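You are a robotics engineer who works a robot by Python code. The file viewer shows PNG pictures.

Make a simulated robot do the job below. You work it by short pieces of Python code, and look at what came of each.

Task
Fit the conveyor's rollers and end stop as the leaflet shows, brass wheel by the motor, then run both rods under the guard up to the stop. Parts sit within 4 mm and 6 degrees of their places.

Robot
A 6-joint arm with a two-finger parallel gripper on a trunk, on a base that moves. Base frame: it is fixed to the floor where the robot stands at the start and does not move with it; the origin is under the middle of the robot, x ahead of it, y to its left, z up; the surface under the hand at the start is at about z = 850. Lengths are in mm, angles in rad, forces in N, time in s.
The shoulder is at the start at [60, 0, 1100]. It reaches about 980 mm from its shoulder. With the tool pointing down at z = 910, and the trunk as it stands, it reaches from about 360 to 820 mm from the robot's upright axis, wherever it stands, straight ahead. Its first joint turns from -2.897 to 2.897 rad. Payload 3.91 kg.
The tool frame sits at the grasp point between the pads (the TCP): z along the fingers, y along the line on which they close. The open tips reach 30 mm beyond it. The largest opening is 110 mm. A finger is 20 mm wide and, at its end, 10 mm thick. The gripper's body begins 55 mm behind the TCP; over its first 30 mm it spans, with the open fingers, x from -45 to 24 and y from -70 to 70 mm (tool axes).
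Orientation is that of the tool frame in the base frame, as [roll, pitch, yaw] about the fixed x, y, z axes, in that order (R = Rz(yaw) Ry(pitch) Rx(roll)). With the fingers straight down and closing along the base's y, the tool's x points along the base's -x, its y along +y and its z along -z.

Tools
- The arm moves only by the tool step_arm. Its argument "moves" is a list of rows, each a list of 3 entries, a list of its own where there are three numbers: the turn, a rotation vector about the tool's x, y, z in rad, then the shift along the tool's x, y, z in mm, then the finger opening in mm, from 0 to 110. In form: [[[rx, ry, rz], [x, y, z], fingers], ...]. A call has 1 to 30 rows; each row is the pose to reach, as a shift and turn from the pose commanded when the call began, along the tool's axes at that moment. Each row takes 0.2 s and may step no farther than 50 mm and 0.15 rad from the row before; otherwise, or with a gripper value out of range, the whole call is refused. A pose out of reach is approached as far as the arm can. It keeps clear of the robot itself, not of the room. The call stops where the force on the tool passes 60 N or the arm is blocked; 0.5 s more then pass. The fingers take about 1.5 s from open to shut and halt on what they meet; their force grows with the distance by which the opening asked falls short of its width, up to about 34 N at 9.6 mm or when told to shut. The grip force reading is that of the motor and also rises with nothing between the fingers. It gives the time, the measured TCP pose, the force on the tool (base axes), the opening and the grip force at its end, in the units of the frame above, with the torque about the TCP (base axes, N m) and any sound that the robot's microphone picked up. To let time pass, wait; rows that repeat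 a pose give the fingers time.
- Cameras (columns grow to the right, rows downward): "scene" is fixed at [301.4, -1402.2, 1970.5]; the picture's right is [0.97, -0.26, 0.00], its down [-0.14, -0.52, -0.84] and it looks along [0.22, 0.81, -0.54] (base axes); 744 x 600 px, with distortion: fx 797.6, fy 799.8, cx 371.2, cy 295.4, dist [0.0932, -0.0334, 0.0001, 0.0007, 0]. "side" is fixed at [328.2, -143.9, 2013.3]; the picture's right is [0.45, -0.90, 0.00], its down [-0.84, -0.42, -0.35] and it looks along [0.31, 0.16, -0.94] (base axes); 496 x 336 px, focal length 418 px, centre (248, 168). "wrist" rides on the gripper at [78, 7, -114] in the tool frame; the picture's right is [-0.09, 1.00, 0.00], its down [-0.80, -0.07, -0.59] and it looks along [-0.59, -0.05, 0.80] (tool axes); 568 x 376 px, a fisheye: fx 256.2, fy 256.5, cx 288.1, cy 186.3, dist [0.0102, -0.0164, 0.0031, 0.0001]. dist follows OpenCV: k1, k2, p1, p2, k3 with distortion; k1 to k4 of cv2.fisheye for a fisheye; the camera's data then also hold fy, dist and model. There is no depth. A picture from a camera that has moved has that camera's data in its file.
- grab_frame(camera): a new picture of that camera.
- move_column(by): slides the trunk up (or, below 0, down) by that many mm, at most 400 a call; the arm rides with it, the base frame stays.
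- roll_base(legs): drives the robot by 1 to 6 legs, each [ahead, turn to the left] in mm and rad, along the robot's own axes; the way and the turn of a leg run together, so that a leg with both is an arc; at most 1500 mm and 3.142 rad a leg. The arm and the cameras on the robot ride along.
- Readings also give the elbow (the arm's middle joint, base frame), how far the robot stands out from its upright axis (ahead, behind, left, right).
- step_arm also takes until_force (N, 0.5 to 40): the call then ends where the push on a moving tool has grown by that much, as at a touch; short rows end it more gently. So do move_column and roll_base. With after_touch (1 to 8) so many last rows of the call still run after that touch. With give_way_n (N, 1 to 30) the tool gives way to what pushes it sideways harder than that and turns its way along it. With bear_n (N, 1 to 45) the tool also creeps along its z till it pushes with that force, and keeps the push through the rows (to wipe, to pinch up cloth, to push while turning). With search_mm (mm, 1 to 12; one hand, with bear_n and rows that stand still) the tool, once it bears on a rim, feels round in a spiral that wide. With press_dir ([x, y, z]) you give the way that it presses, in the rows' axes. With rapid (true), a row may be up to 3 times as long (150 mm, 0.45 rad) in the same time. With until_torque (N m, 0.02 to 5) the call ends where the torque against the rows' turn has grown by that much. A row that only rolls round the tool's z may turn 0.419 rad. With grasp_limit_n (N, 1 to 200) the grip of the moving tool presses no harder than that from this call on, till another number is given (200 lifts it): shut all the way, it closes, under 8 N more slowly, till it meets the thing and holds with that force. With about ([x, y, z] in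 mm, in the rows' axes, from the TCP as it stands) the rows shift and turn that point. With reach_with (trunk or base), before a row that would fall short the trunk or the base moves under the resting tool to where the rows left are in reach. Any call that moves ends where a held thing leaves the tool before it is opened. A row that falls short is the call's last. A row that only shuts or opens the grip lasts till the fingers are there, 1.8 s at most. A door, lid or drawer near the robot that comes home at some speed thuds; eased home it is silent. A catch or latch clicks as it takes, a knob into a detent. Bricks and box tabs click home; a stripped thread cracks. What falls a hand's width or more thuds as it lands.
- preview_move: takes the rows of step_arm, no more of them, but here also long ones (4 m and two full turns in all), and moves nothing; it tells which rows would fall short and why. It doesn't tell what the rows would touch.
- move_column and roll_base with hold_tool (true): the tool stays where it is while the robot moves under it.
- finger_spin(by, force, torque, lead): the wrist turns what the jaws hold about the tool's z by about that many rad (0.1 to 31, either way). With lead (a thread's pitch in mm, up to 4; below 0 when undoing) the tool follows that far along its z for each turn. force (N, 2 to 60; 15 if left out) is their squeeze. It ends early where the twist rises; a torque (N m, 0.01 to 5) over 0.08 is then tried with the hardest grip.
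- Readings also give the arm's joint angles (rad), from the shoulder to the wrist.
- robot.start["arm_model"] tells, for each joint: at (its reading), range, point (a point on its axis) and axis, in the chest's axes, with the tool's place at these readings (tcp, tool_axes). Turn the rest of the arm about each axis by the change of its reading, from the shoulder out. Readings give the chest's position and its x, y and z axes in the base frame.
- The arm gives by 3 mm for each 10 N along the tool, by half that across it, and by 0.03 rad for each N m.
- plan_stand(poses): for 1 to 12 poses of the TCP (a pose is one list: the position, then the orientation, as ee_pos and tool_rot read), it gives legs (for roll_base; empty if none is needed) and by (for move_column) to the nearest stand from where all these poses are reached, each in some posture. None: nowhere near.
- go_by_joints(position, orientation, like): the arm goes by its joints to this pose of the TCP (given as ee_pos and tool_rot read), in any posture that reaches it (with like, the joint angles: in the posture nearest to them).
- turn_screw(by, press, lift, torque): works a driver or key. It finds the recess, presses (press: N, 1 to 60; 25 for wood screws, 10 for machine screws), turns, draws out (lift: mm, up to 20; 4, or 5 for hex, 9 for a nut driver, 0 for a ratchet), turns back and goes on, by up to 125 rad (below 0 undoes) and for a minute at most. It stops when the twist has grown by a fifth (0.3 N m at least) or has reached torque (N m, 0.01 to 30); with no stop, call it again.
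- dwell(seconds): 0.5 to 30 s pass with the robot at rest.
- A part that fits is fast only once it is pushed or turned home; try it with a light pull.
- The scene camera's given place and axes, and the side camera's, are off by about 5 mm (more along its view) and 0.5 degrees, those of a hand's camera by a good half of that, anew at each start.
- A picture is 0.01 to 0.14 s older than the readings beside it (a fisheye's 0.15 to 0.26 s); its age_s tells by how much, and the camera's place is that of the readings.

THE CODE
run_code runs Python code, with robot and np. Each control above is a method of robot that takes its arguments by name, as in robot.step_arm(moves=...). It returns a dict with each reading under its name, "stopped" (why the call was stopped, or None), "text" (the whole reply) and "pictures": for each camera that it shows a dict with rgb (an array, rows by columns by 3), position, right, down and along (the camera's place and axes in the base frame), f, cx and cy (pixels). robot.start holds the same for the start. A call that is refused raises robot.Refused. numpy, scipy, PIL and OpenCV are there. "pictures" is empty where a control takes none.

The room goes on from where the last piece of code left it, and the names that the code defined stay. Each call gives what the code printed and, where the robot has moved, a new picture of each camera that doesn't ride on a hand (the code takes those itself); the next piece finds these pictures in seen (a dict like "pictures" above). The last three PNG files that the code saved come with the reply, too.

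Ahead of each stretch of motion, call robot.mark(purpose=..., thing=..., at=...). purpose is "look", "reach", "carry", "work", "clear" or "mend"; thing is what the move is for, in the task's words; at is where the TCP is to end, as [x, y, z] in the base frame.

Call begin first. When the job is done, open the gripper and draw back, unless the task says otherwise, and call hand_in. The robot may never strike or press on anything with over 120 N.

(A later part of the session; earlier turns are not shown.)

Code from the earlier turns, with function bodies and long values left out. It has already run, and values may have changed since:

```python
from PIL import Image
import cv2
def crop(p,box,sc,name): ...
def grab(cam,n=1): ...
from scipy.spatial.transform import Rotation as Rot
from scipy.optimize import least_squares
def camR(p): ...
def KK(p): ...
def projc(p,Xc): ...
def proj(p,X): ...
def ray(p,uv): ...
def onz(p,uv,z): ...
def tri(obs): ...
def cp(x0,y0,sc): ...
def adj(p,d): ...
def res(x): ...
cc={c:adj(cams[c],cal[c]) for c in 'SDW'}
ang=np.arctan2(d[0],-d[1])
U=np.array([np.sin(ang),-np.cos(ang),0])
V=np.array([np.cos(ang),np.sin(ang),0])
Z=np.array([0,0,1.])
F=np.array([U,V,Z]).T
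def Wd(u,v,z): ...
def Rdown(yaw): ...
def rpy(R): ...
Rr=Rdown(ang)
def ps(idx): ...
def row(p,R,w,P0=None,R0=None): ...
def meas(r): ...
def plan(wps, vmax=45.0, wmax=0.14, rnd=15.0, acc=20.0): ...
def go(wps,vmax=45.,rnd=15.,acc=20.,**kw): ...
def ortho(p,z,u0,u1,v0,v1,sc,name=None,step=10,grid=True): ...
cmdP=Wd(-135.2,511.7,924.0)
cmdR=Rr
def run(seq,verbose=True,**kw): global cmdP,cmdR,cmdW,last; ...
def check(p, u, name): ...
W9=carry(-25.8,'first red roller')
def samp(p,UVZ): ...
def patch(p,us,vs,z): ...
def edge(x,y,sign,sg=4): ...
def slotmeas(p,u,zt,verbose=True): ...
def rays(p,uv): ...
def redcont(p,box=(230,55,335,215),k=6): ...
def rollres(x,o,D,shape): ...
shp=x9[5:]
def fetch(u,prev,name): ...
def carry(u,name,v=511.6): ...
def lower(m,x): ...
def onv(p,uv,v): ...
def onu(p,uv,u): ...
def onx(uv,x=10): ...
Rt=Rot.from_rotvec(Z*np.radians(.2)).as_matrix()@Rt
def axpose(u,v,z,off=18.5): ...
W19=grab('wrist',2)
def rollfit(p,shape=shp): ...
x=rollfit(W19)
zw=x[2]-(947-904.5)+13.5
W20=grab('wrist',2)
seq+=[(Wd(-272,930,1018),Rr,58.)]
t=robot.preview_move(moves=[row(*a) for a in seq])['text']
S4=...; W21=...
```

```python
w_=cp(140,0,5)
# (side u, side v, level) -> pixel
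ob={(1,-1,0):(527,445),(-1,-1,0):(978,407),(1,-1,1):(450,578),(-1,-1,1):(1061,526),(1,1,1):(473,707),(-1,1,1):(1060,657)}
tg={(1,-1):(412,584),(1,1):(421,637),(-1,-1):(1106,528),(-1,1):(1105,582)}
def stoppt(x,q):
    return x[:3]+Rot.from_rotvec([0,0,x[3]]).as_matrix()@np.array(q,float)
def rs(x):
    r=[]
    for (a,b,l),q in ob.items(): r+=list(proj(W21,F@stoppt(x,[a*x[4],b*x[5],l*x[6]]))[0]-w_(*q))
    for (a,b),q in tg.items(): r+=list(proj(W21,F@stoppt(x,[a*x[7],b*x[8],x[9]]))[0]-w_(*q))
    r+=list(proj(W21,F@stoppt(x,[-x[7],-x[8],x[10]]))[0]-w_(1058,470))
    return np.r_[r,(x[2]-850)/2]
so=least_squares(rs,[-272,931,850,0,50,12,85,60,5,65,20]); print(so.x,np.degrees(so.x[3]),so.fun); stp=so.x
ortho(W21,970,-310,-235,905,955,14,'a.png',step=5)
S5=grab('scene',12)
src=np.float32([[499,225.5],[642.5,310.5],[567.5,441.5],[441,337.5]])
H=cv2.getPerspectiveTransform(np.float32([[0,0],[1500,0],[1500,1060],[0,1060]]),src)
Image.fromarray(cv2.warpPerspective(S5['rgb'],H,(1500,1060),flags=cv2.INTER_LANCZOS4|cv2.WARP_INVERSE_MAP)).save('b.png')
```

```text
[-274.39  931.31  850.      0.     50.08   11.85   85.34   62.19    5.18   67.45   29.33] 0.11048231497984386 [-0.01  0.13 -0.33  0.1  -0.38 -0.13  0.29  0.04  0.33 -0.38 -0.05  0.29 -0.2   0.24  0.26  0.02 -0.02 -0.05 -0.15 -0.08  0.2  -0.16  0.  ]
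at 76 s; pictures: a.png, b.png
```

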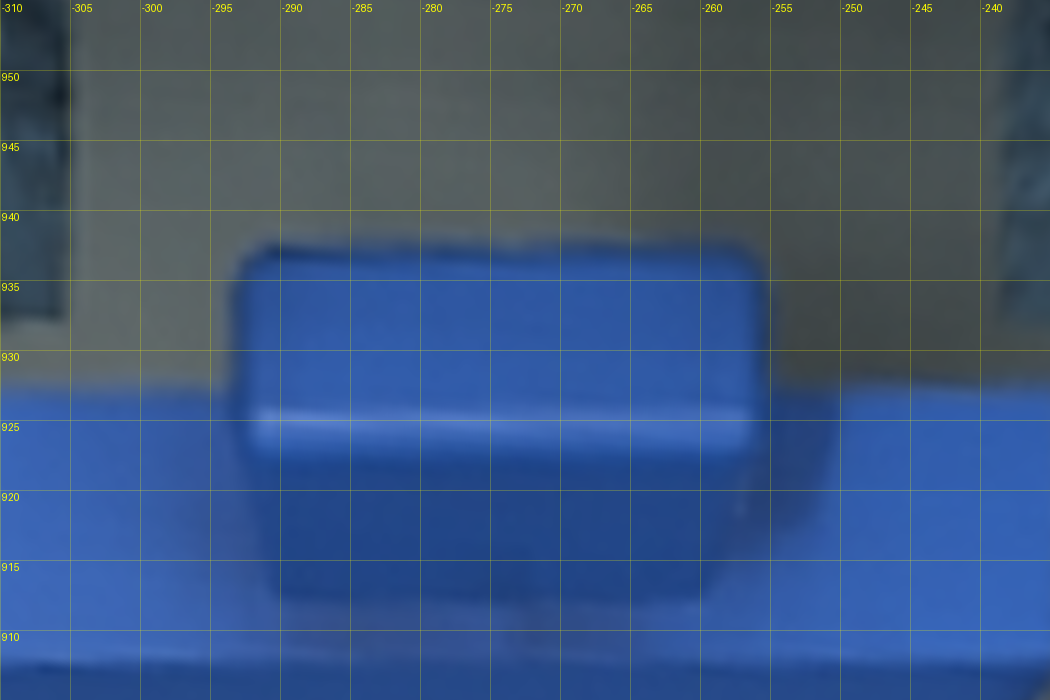

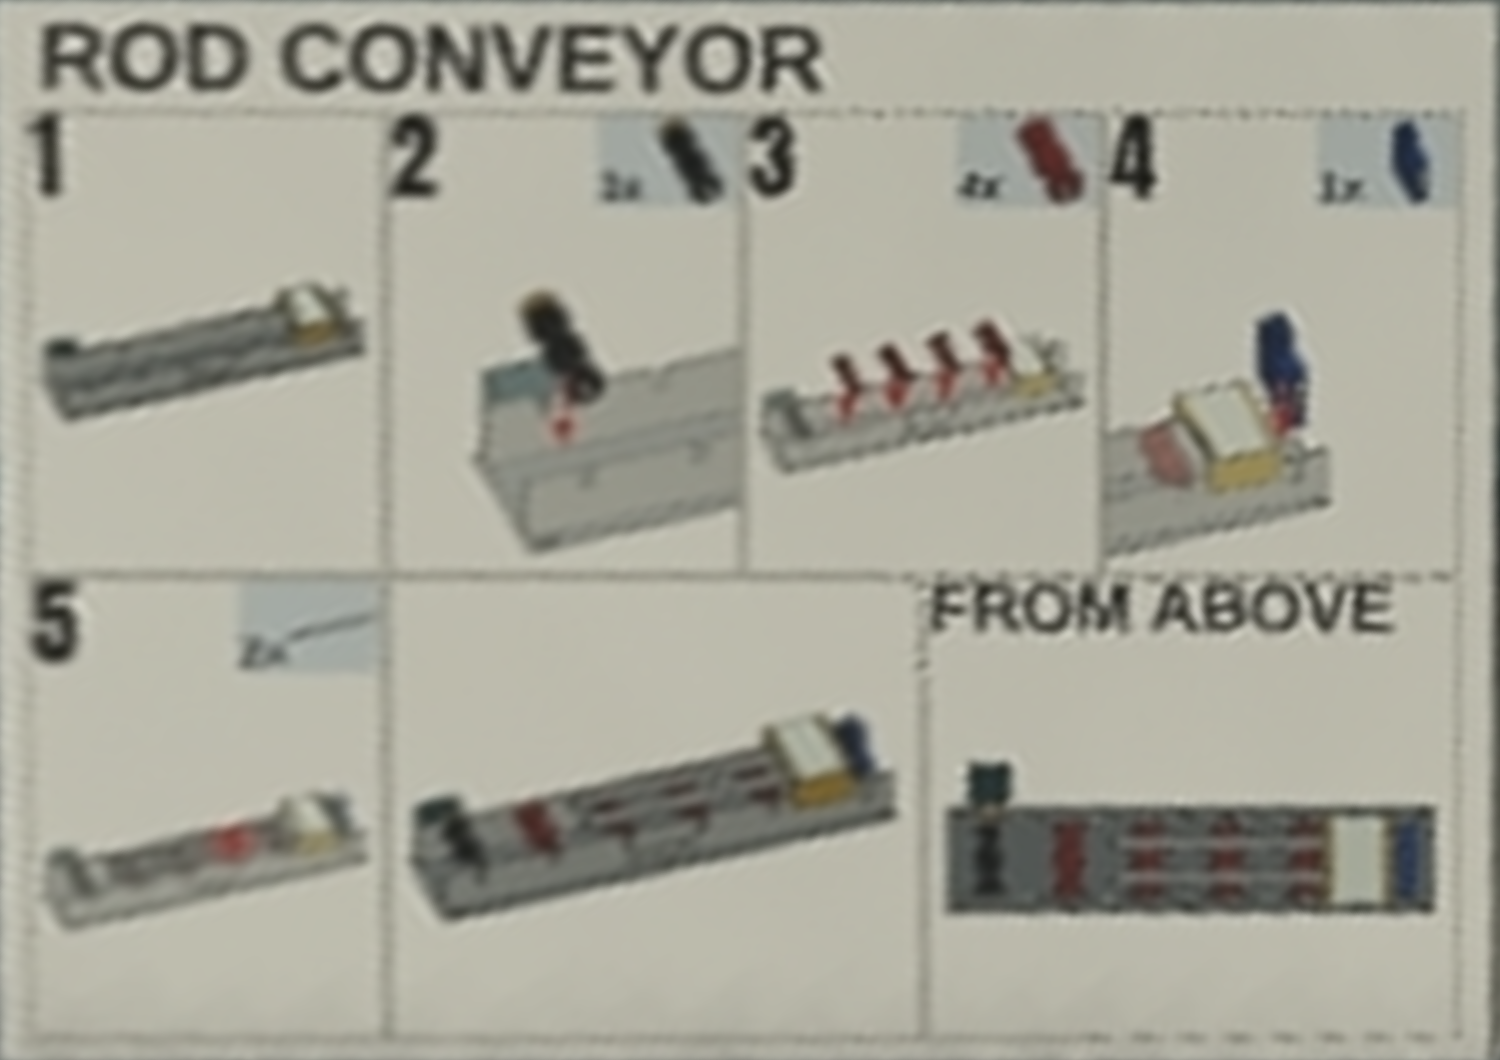

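```python
r=go([(Wd(-274.2,931.2,1000),Rr,52),(Wd(-274.2,931.2,972),Rr,50)],vmax=25,acc=10,rnd=5)
assert not r['stopped'] and np.linalg.norm(r['force'])<4
r=run([(cmdP,cmdR,26.)])
W22=grab('wrist',3); crop(W22,(140,0,440,240),5,'b.png'); print(W22['position']@F)
Rs=Rdown(ang+np.pi/2)
seq=plan([(Wd(-274.2,925,1025),Rr,26),(Wd(-150,820,1055),Rdown(ang+.3),26),(Wd(380,540,1095),Rs,26),(Wd(447,511.5,1095),Rs,26),(Wd(447,511.5,1060),Rs,26)],vmax=44,acc=10,rnd=10)
print(len(seq),robot.preview_move(moves=[row(*a) for a in seq]+[row(Wd(446,511.5,975),Rs,26)])['text'])
```

```text
t 77.5 uvz [-274.53  931.07  971.3 ] err [-0.33 -0.13 -0.7 ] mrad [-3.  1.  1.] F [-0.22 -0.03  0.  ] T [0.04 0.02 0.01] w 50.0 g 0.0 rows 5 []
t 78.2 uvz [-274.56  931.29  971.  ] err [-0.36  0.09 -1.  ] mrad [-3. -2. -3.] F [-0.38  0.13 -0.6 ] T [ 0.03 -0.05  0.  ] w 40.2 g 33.4 rows 1 ['mean force: [-0.06, -0.09, 0.08]']
[-279.99  853.21 1085.  ]
26 every row is in reach
at 78 s; pictures: scene, side, b.png
```

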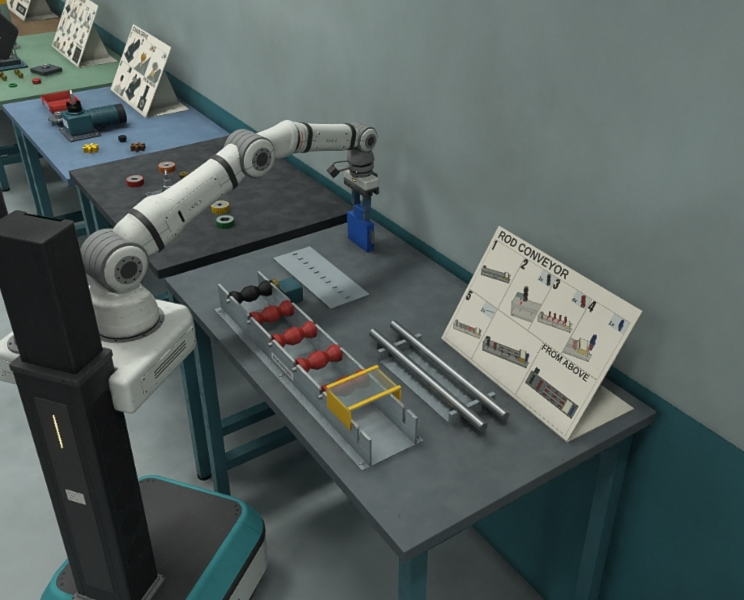

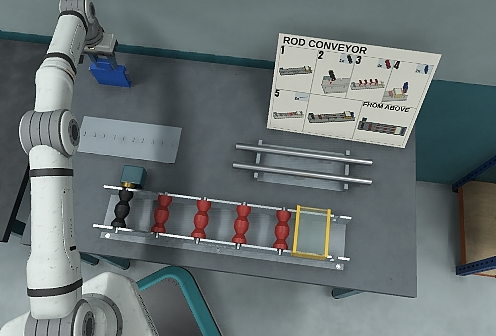

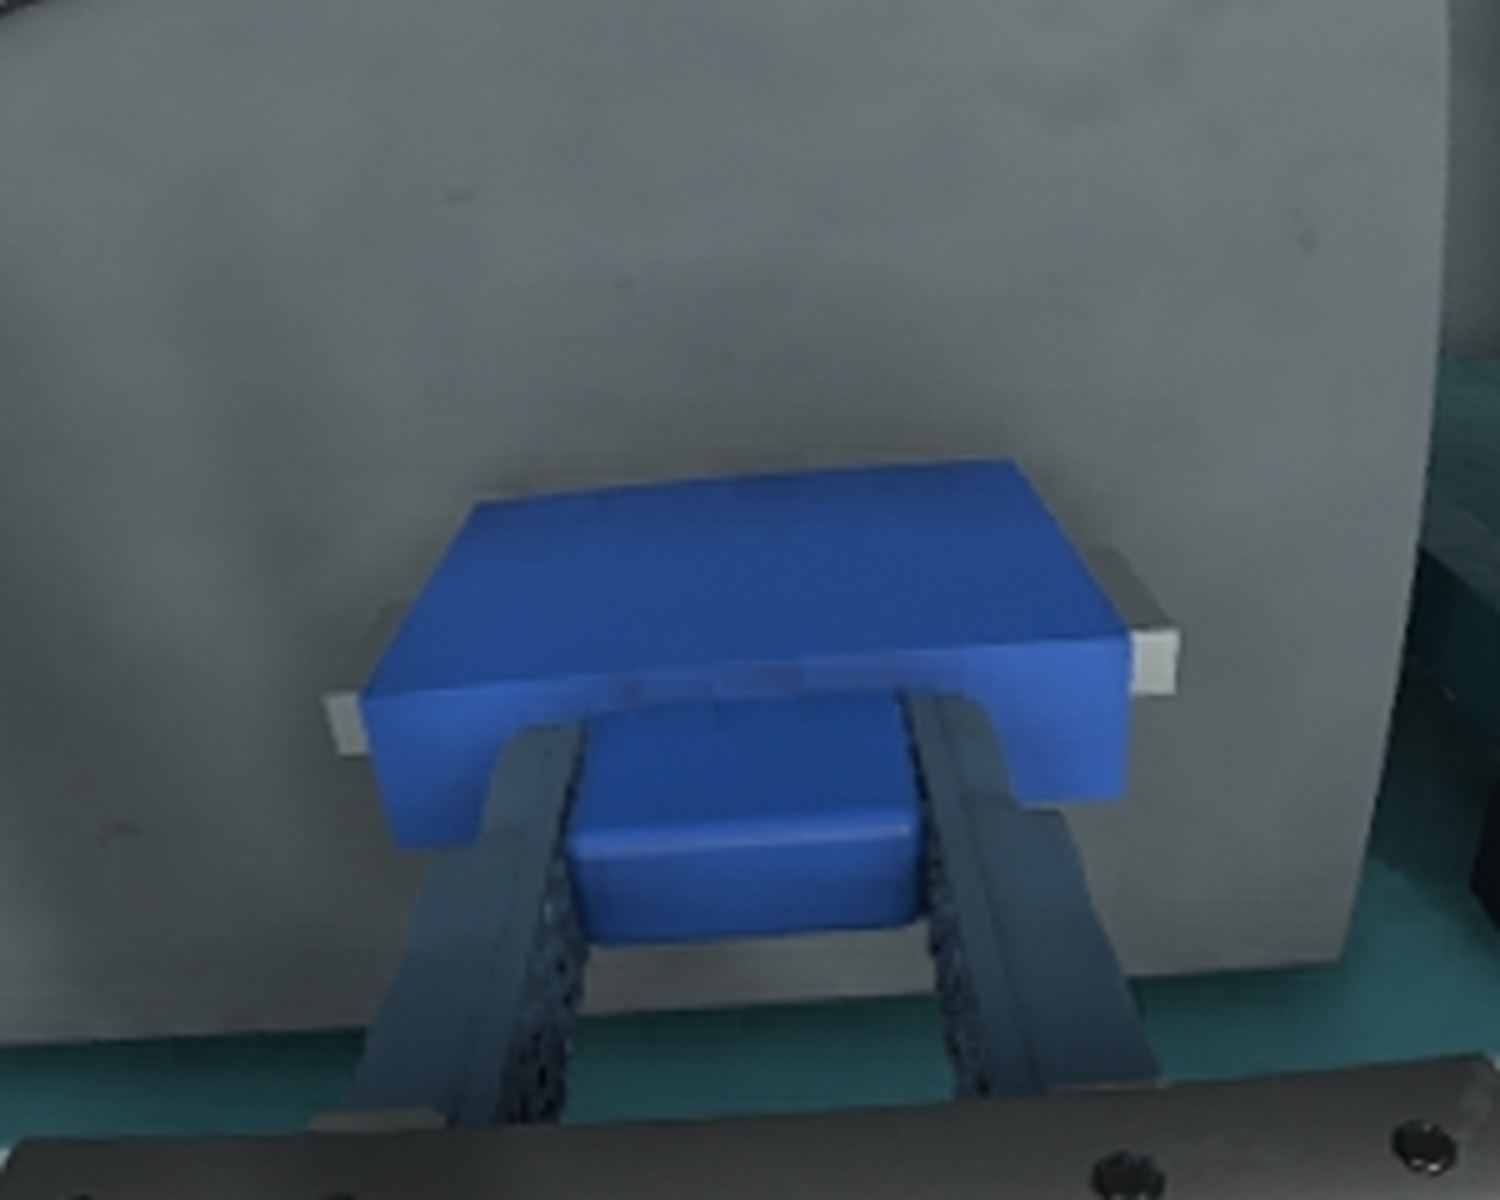

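```python
robot.mark(purpose='carry',thing='blue end stop',at=Wd(446,511.5,975).tolist())
seq=plan([(Wd(-274.2,925,1025),Rr,26),(Wd(-150,820,1055),Rdown(ang+.3),26),(Wd(370,540,1102),Rs,26),(Wd(454,511.5,1102),Rs,26),(Wd(447,511.5,1059),Rs,26)],vmax=44,acc=10,rnd=10)
seq+=[(Wd(447,511.5,z),Rs,26.) for z in (1054,1051)]
r=run(seq)
W23=grab('wrist',3); crop(W23,(140,0,440,240),5,'b.png'); print(W23['position']@F)
S4=grab('scene',4); crop(S4,(310,310,450,480),7,'c.png')
```

```text
t 84.1 uvz [ 446.8   511.05 1049.4 ] err [-0.2  -0.45 -1.6 ] mrad [-8.  1. -2.] F [-0.22 -0.03 -3.6 ] T [ 0.02 -0.02  0.01] w 40.2 g 33.8 rows 28 []
[ 526.75  505.19 1164.  ]
at 84 s; pictures: scene, side, b.png, c.png
```

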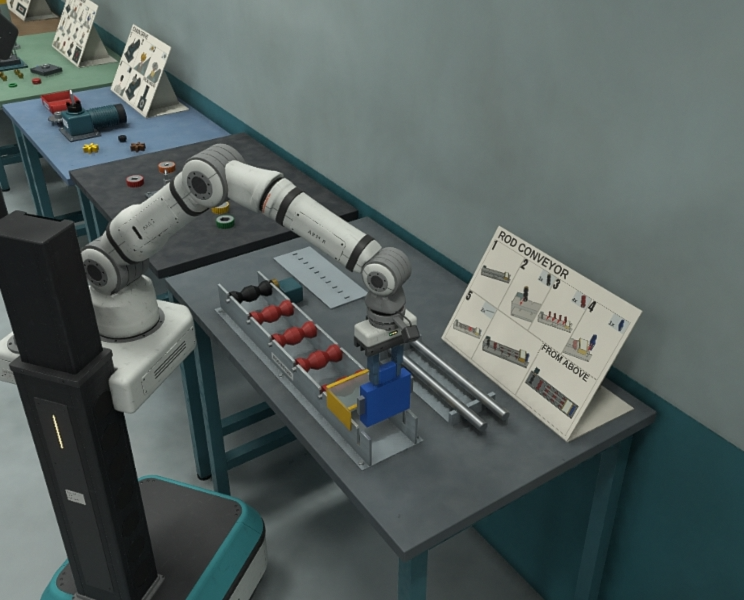

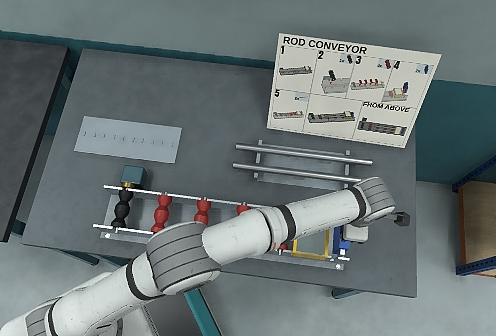

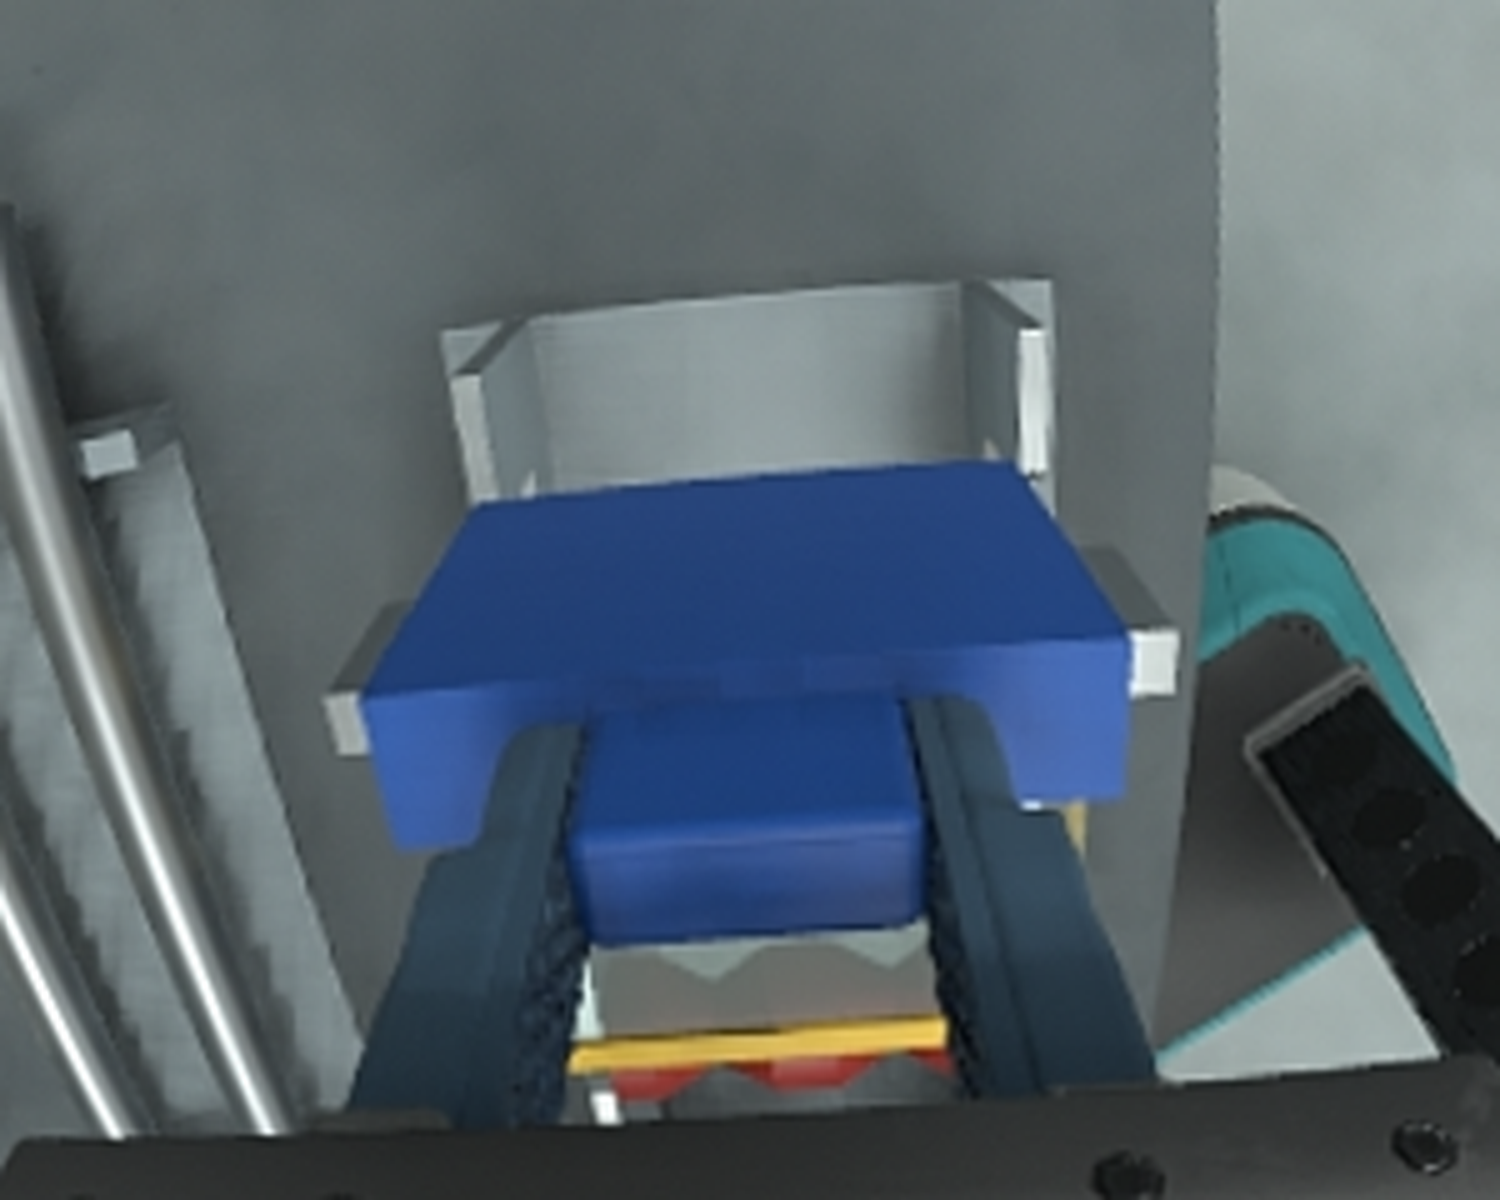

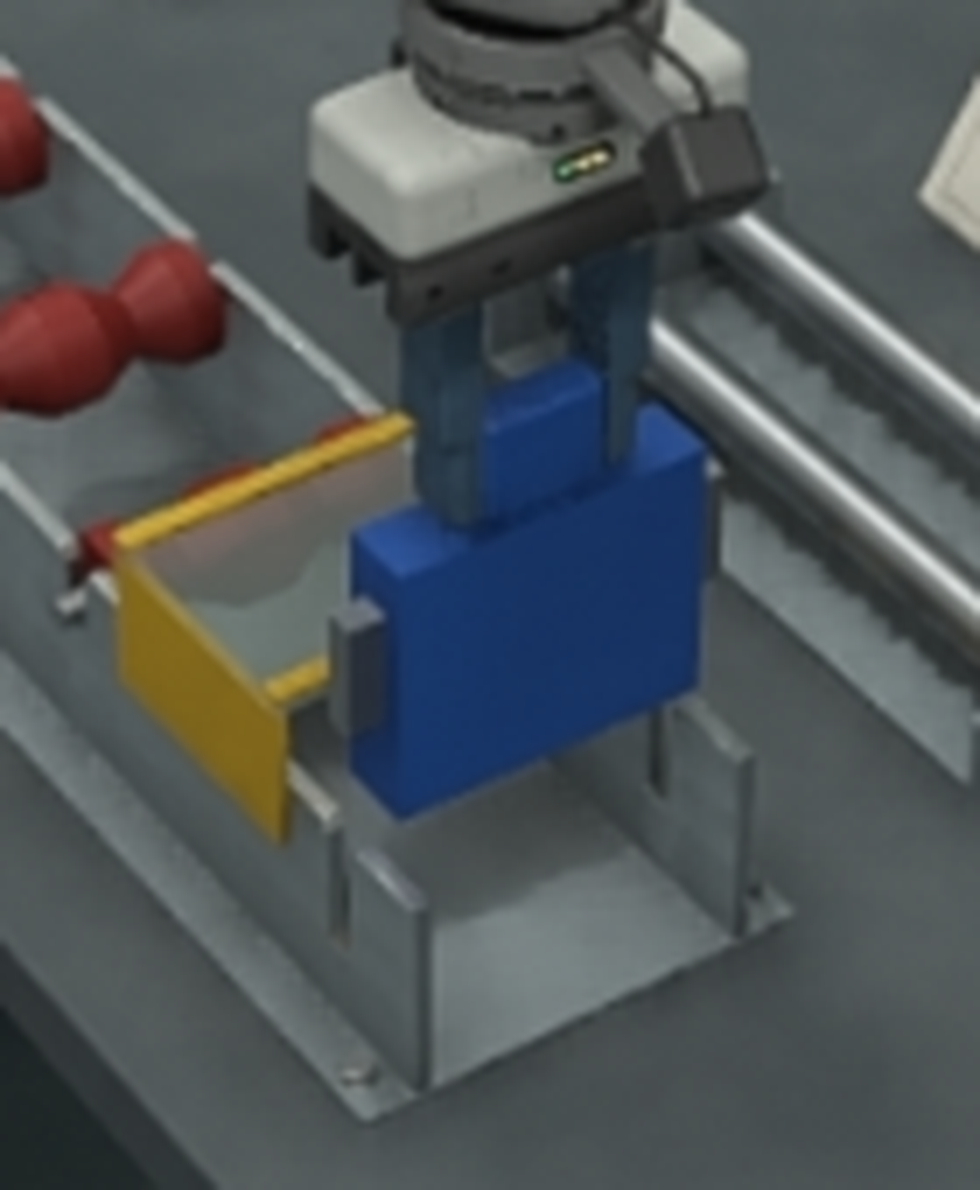

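```python
ob2={(1,-1,0):(474,504),(-1,-1,0):(1014,459),(1,-1,1):(360,696),(-1,-1,1):(1132,635),(1,1,1):(396,852),(-1,1,1):(1124,799)}
tg2={(1,-1):(324,695),(1,1):(338,756),(-1,-1):(1179,629),(-1,1):(1174,692)}
def sp(x,q): return x[:3]+Rot.from_rotvec(x[3:6]).as_matrix()@np.array([-q[1],q[0],q[2]],float)
def rs2(x):
    r=[]
    for (a,b,l),q in ob2.items(): r+=list(proj(W23,F@sp(x,[a*50,b*12,l*x[6]]))[0]-w_(*q))
    for (a,b),q in tg2.items(): r+=list(proj(W23,F@sp(x,[a*x[7],b*5,x[8]]))[0]-w_(*q))
    r+=list(proj(W23,F@sp(x,[-x[7],-5,x[9]]))[0]-w_(1113,548))+list(proj(W23,F@sp(x,[x[7],-5,x[9]]))[0]-w_(385,606))
    return np.r_[r,(x[6]-85)/1.]
so=least_squares(rs2,[447,511,929,0,0,0,85,62,67,28]); xs=so.x; print(xs,np.degrees(xs[3:6]),abs(so.fun).max())
print('tongue bottom centre',sp(xs,[0,0,xs[9]]))
for z in (919,921):
    print(z,[onz(W23,w_(*q),z)@F for q in [(452,378),(477,374),(1019,329),(1045,328),(1022,472),(1047,472)]])
zw=920
ortho(W23,zw,430,500,440,582,9,'a.png',step=5)
for lo in (448,558):
    vs=np.arange(lo,lo+16,.1); y=patch(W23,np.arange(462,478,.5),vs,zw).mean((0,2)); a,b=edge(vs,y,1),edge(vs,y,-1); print(a,b,(a+b)/2)
    us=np.arange(476,490,.1); print('end',edge(us,patch(W23,us,(a+b)/2+np.arange(-1,1.1,.5),zw).mean((1,2)),-1))
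```

```text
[447.92 509.79 932.94  -0.01   0.01  -0.    84.86  61.82  67.21  31.02] [-0.43  0.71 -0.25] 0.5863642511959029
tongue bottom centre [448.3  510.02 963.96]
919 [array([482.63, 563.32, 919.  ]), array([482.66, 558.34, 919.  ]), array([482.22, 454.97, 919.  ]), array([482.31, 449.88, 919.  ]), array([453.06, 454.79, 919.  ]), array([452.86, 449.69, 919.  ])]
921 [array([482.99, 562.85, 921.  ]), array([483.02, 557.91, 921.  ]), array([482.59, 455.38, 921.  ]), array([482.67, 450.33, 921.  ]), array([453.66, 455.2 , 921.  ]), array([453.47, 450.15, 921.  ])]
448.8000000000002 455.30000000000166 452.0500000000009
end 482.2000000000014
558.6000000000001 563.6000000000013 561.1000000000007
end 482.90000000000157
at 84 s; pictures: a.png
```

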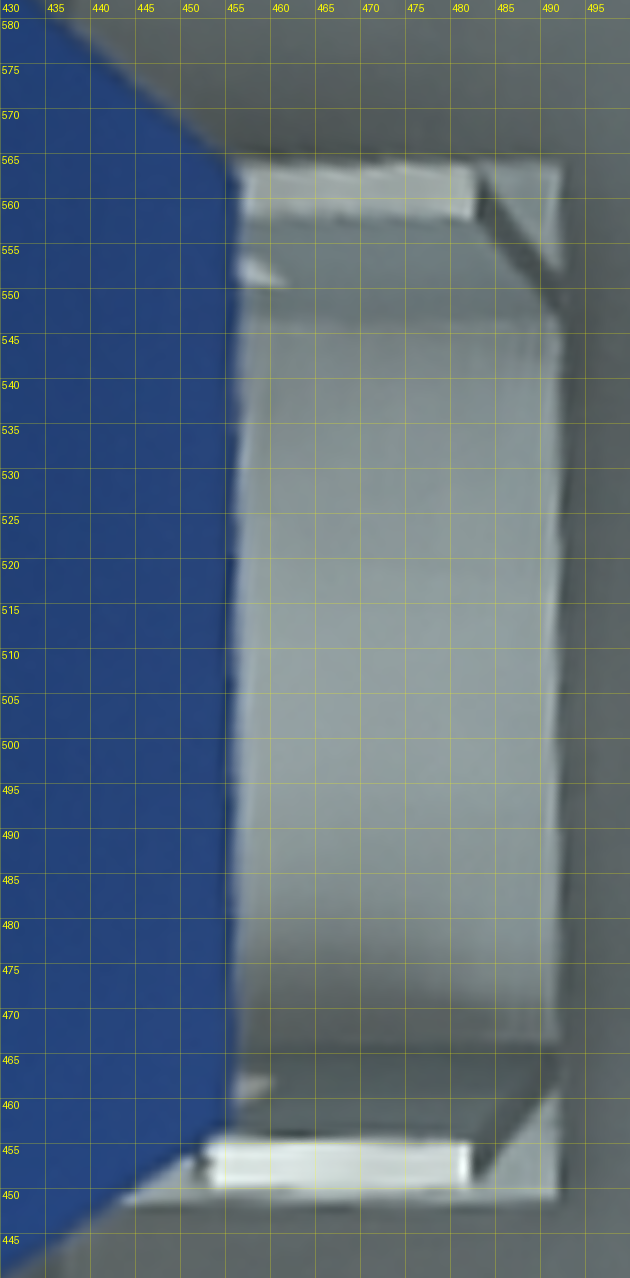

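```python
s_=cp(310,310,7); Sc=cc['S']
# scene view: sideways offset of the stop's bottom edge from the wall ends, all on their own heights
cn=onz(Sc,s_(402,821),929.5)@F; cf=onz(Sc,s_(697,688),929.5)@F; cb=onz(Sc,s_(350,768),929.5)@F
wn=onz(Sc,s_(421,903),920)@F; wf=onz(Sc,s_(745,755),920)@F
print(cn,cf,cb,wn,wf)
mid=(cn+cf)/2-[12,0,0]; tgt=(wn+wf)/2-[37.5,0,0]; d=(mid-tgt)[:2]
los=(mid-Sc['position']@F)[:2]; los/=np.linalg.norm(los); side=np.array([los[1],-los[0]])
print('scene offset',d,'across view',d@side,'wrist says',np.array([2.8,3.1])@side)
```

```text
[457.33 464.89 929.5 ] [458.62 564.55 929.5 ] [431.26 464.95 929.5 ] [478.57 456.8  920.  ] [480.31 565.54 920.  ]
scene offset [4.03 3.55] across view 5.22478087738366 wrist says 4.146695877052488
at 84 s; pictures: none, as the robot has not moved
```

```python
Rc=Rot.from_rotvec(U*0.007-V*0.004).as_matrix()
B=cmdP+Wd(0,0,-121); Pn=B+Wd(-3.0,-3.2,-3)+Rc@Wd(0,0,121); Rn=Rc@cmdR
run([(Pn,Rn,26.),(Pn+[0,0,-2],Rn,26.),(Pn+[0,0,-3],Rn,26.)])
W24=grab('wrist',3); print(W24['position']@F)
def carryover(Pw,p0,p1): return (p1['position']+camR(p1)@camR(p0).T@(F@Pw-p0['position']))@F
print('bottom centre',carryover(xs[:3],W23,W24),'tongue',carryover(sp(xs,[0,0,xs[9]]),W23,W24))
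zw=W24['position'][2]-238
for lo in (448,558):
    vs=np.arange(lo,lo+16,.1); y=patch(W24,np.arange(462,478,.5),vs,zw).mean((0,2)); a,b=edge(vs,y,1),edge(vs,y,-1); print(a,b,(a+b)/2)
    us=np.arange(476,490,.1); print('end',edge(us,patch(W24,us,(a+b)/2+np.arange(-1,1.1,.5),zw).mean((1,2)),-1))
ortho(W24,zw,430,500,440,582,9,'a.png',step=5); crop(W24,(140,0,440,240),5,'b.png')
```

```text
t 85.0 uvz [ 441.93  508.28 1044.6 ] err [-1.58  0.83 -0.4 ] mrad [-8.  1. -5.] F [-0.2  -0.57 -3.4 ] T [ 0.02 -0.01 -0.03] w 40.2 g 33.4 rows 3 []
[ 521.04  500.6  1158.3 ]
bottom centre [443.04 506.85 926.99] tongue [443.32 506.86 958.02]
448.8000000000002 454.1000000000014 451.4500000000008
end 480.500000000001
558.4000000000001 563.4000000000012 560.9000000000007
end 480.8000000000011
at 85 s; pictures: scene, side, a.png, b.png
```

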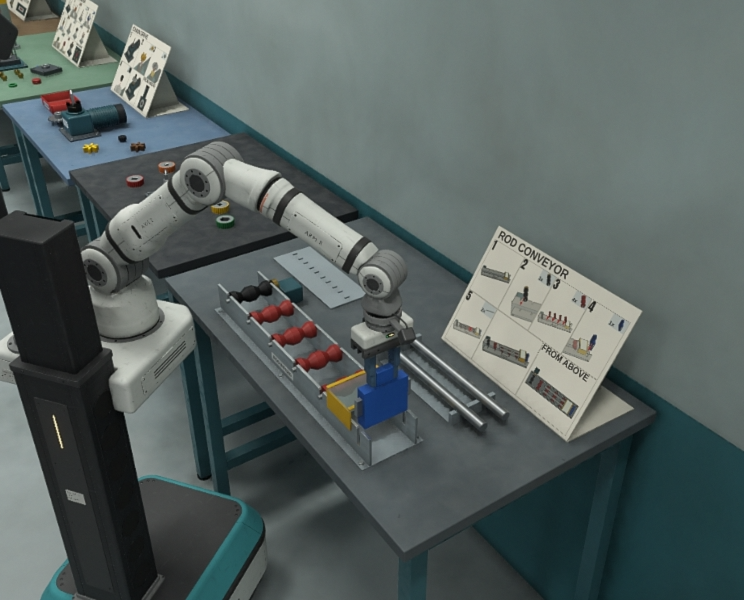

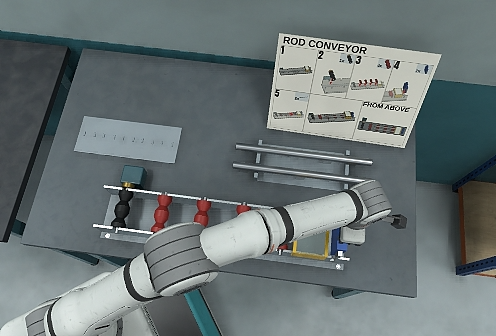

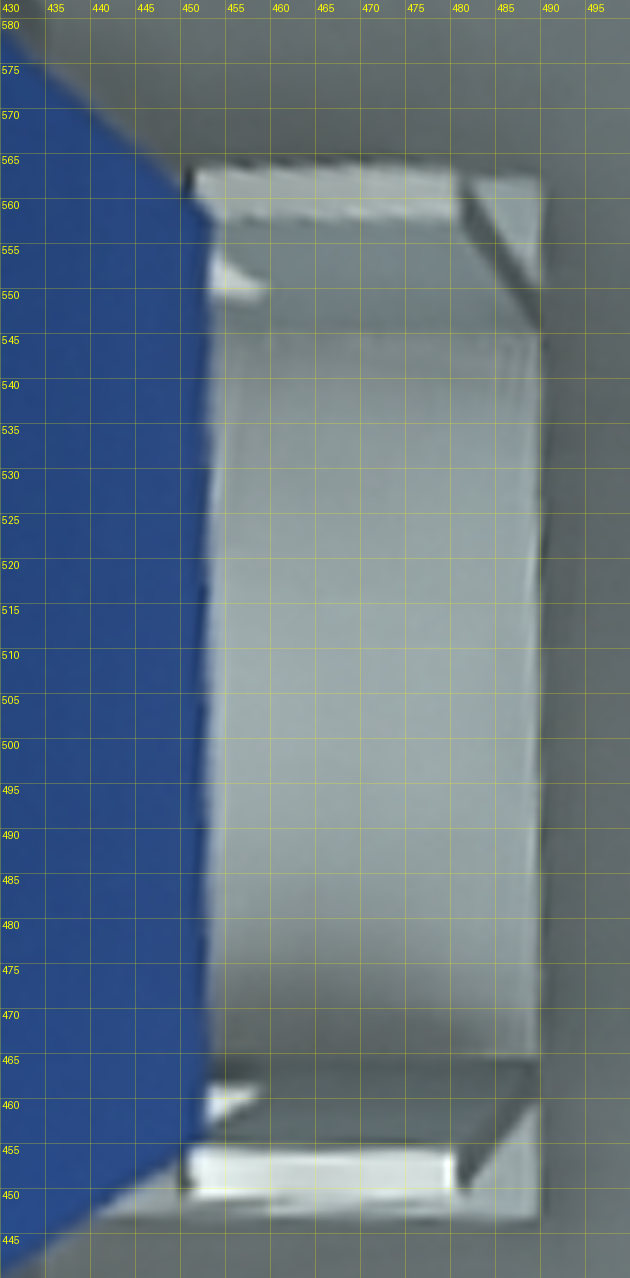

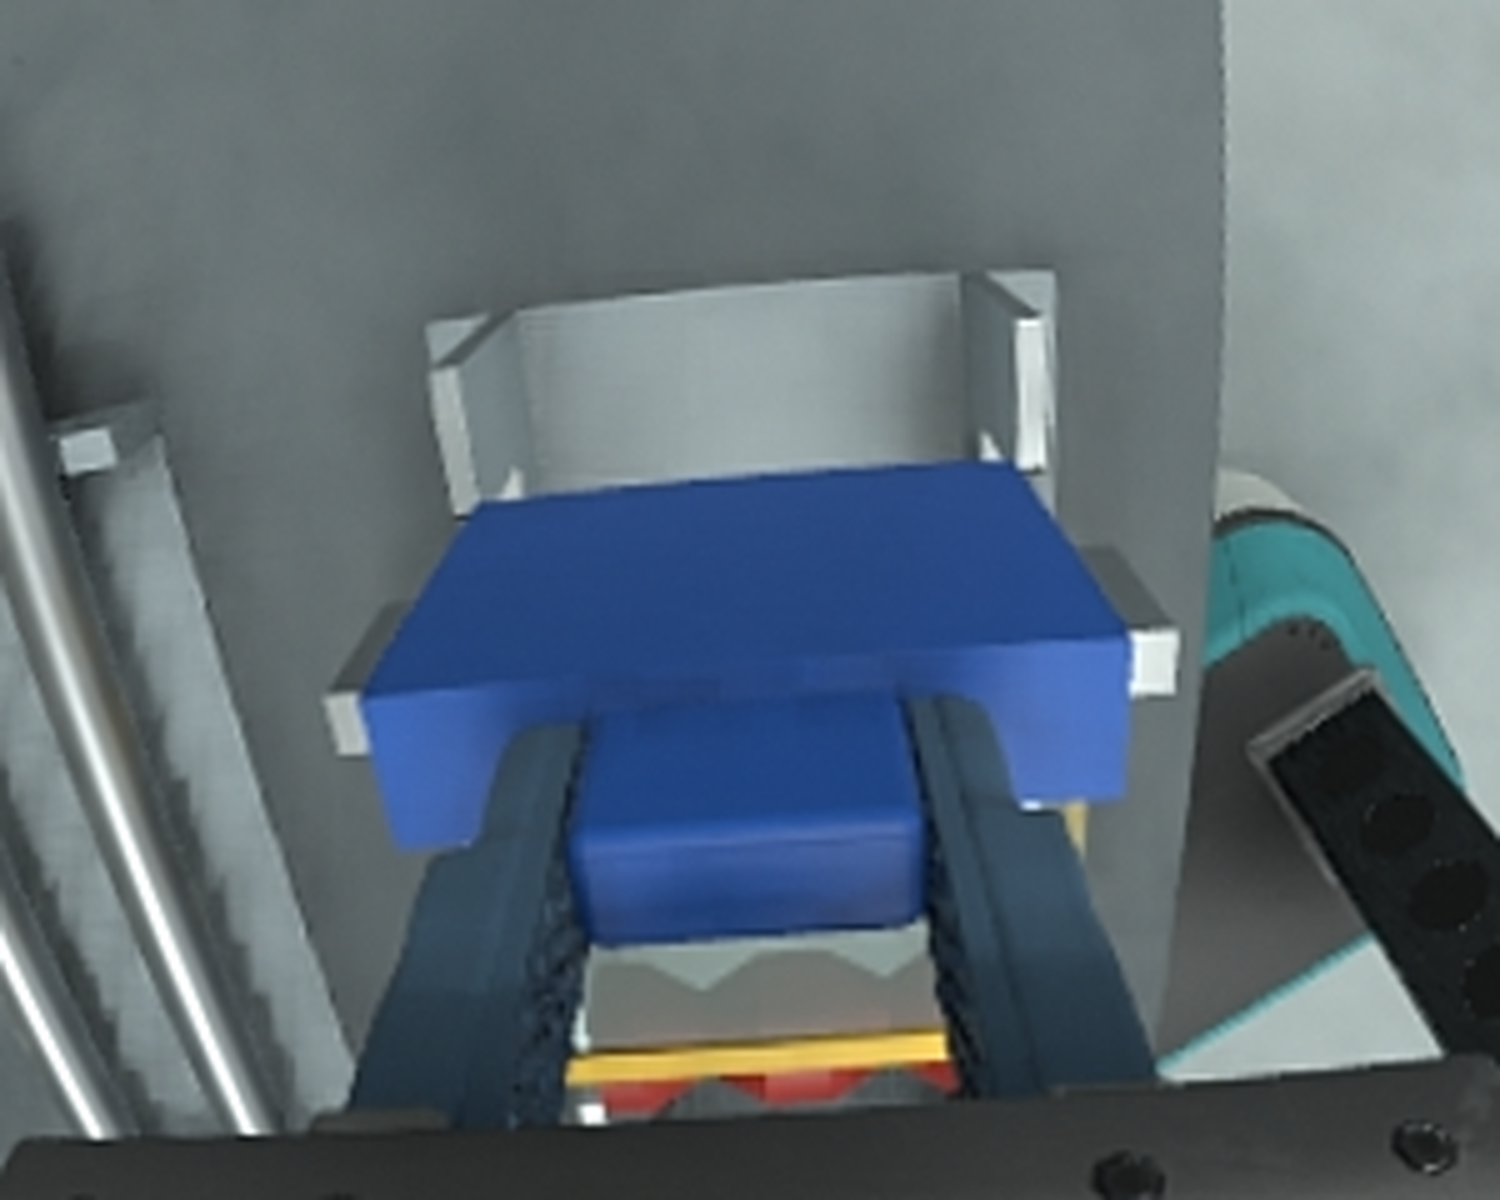

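```python
c=cmdP@F; Rn=Rot.from_rotvec(Z*.003).as_matrix()@cmdR
r=run([(Wd(c[0]-.2,c[1]-.4,z),Rn,26.) for z in (1042,1030,1015,1000,988,979,975,972.5)],until_force=10)
W25=grab('wrist',3); crop(W25,(110,0,470,240),4,'b.png'); print(W25['position']@F,cmdP@F)
S4=grab('scene',4); crop(S4,(310,330,450,480),7,'c.png')
```

```text
t 88.5 uvz [443.79 507.54 974.5 ] err [0.47 0.48 2.  ] mrad [-5.  3.  2.] F [-0.56  0.83  5.1 ] T [-0.03  0.05 -0.02] w 40.2 g 34.5 rows 8 []
[ 522.21  500.3  1089.2 ] [443.32 507.05 972.5 ]
at 89 s; pictures: scene, side, b.png, c.png
```

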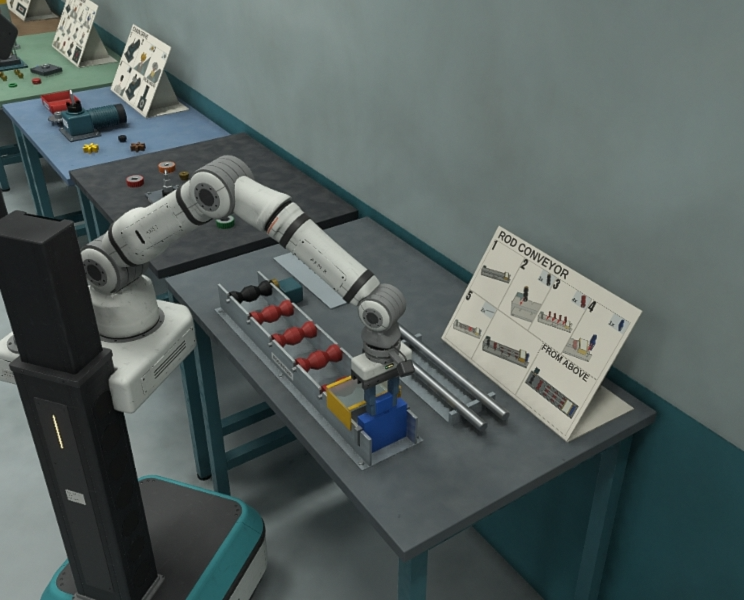

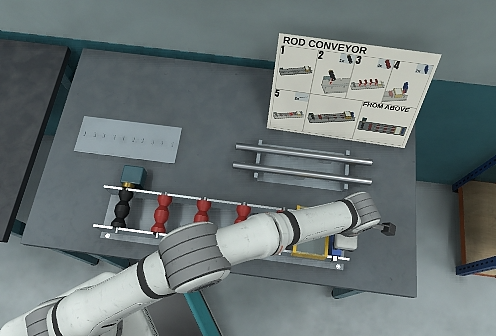

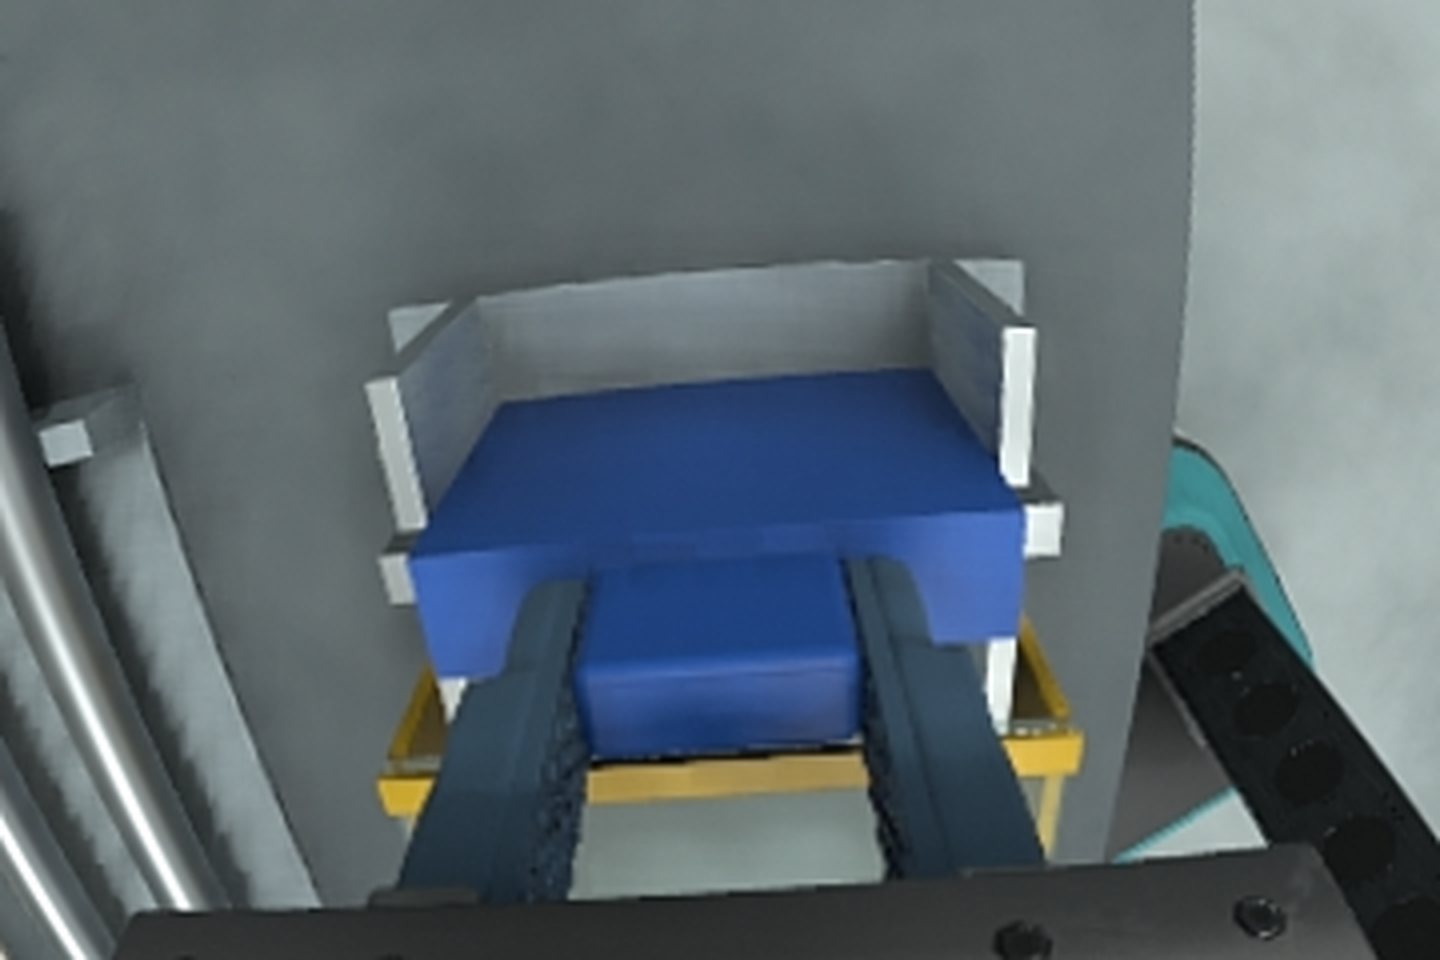

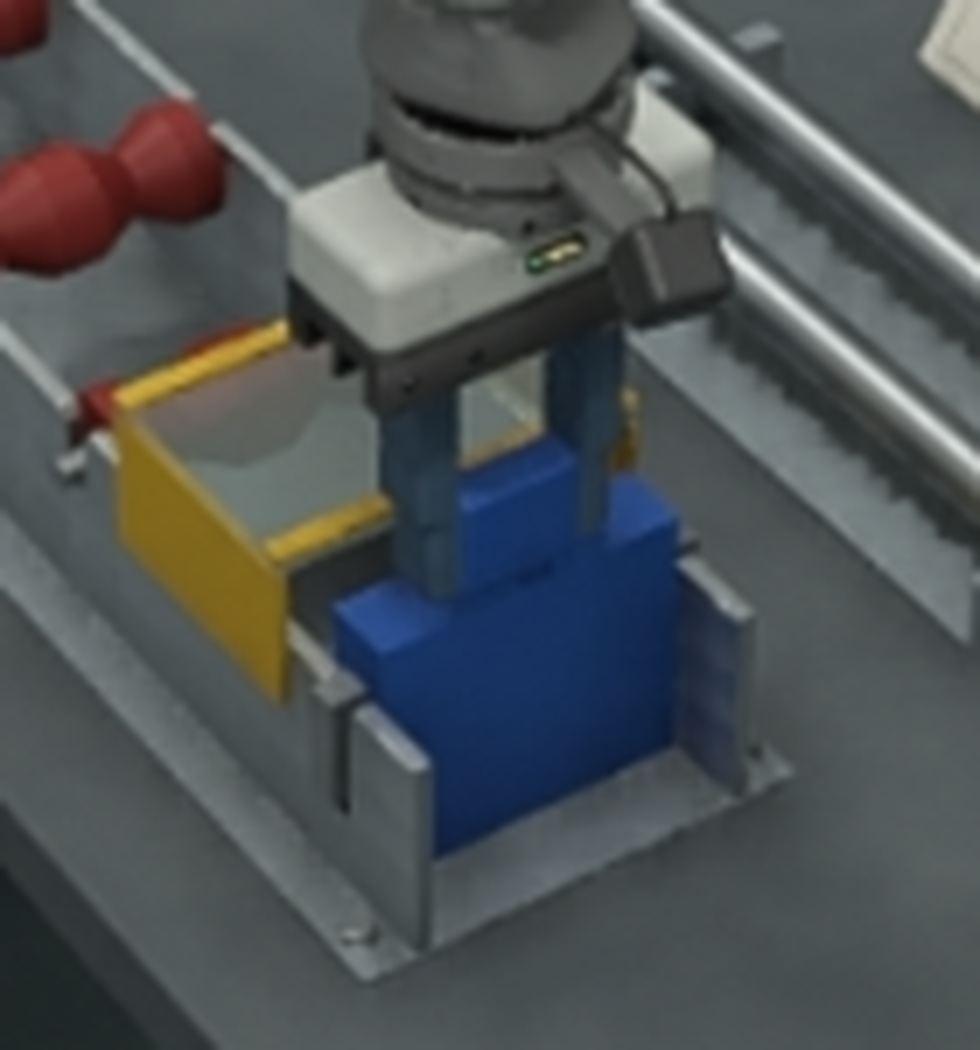

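```python
print('leaflet foot',onz(Sc,(441,337.5),850)@F,onz(Sc,(567.5,441.5),850)@F)
robot.mark(purpose='clear',thing='blue end stop',at=(cmdP+[0,0,50]).tolist())
run([(cmdP+[0,0,2],cmdR,52.)])
robot.mark(purpose='reach',thing='first rod',at=Wd(343,686,898).tolist())
c=cmdP@F
seq=plan([(Wd(c[0],c[1],1026),Rs,52),(Wd(375,630,1015),Rs,44),(Wd(343,686,970),Rs,38),(Wd(343,686,941),Rs,38)],vmax=40,acc=9,rnd=9)
seq+=[(Wd(343,686,z),Rs,38.) for z in (936,933)]
r=run(seq)
W26=grab('wrist',3); crop(W26,(60,0,510,240),3,'b.png'); print(W26['position']@F)
ortho(W26,878.8,120,450,640,790,4.5,'a.png')
S4=grab('scene',4); crop(S4,(310,260,520,480),5,'c.png')
```

```text
leaflet foot [222.89 835.53 850.  ] [645.51 823.67 850.  ]
t 89.3 uvz [443.02 506.22 973.3 ] err [-0.3  -0.84 -1.2 ] mrad [-5.  3.  2.] F [0.23 0.66 0.3 ] T [0.   0.03 0.01] w 51.8 g 0.0 rows 1 []
t 92.4 uvz [342.44 685.55 930.4 ] err [-0.56 -0.45 -2.6 ] mrad [-2.  3.  3.] F [0.57 0.12 0.5 ] T [-0.06 -0.02  0.01] w 38.4 g 0.0 rows 14 []
[ 420.97  679.86 1043.5 ]
at 92 s; pictures: scene, side, b.png, a.png, c.png
```

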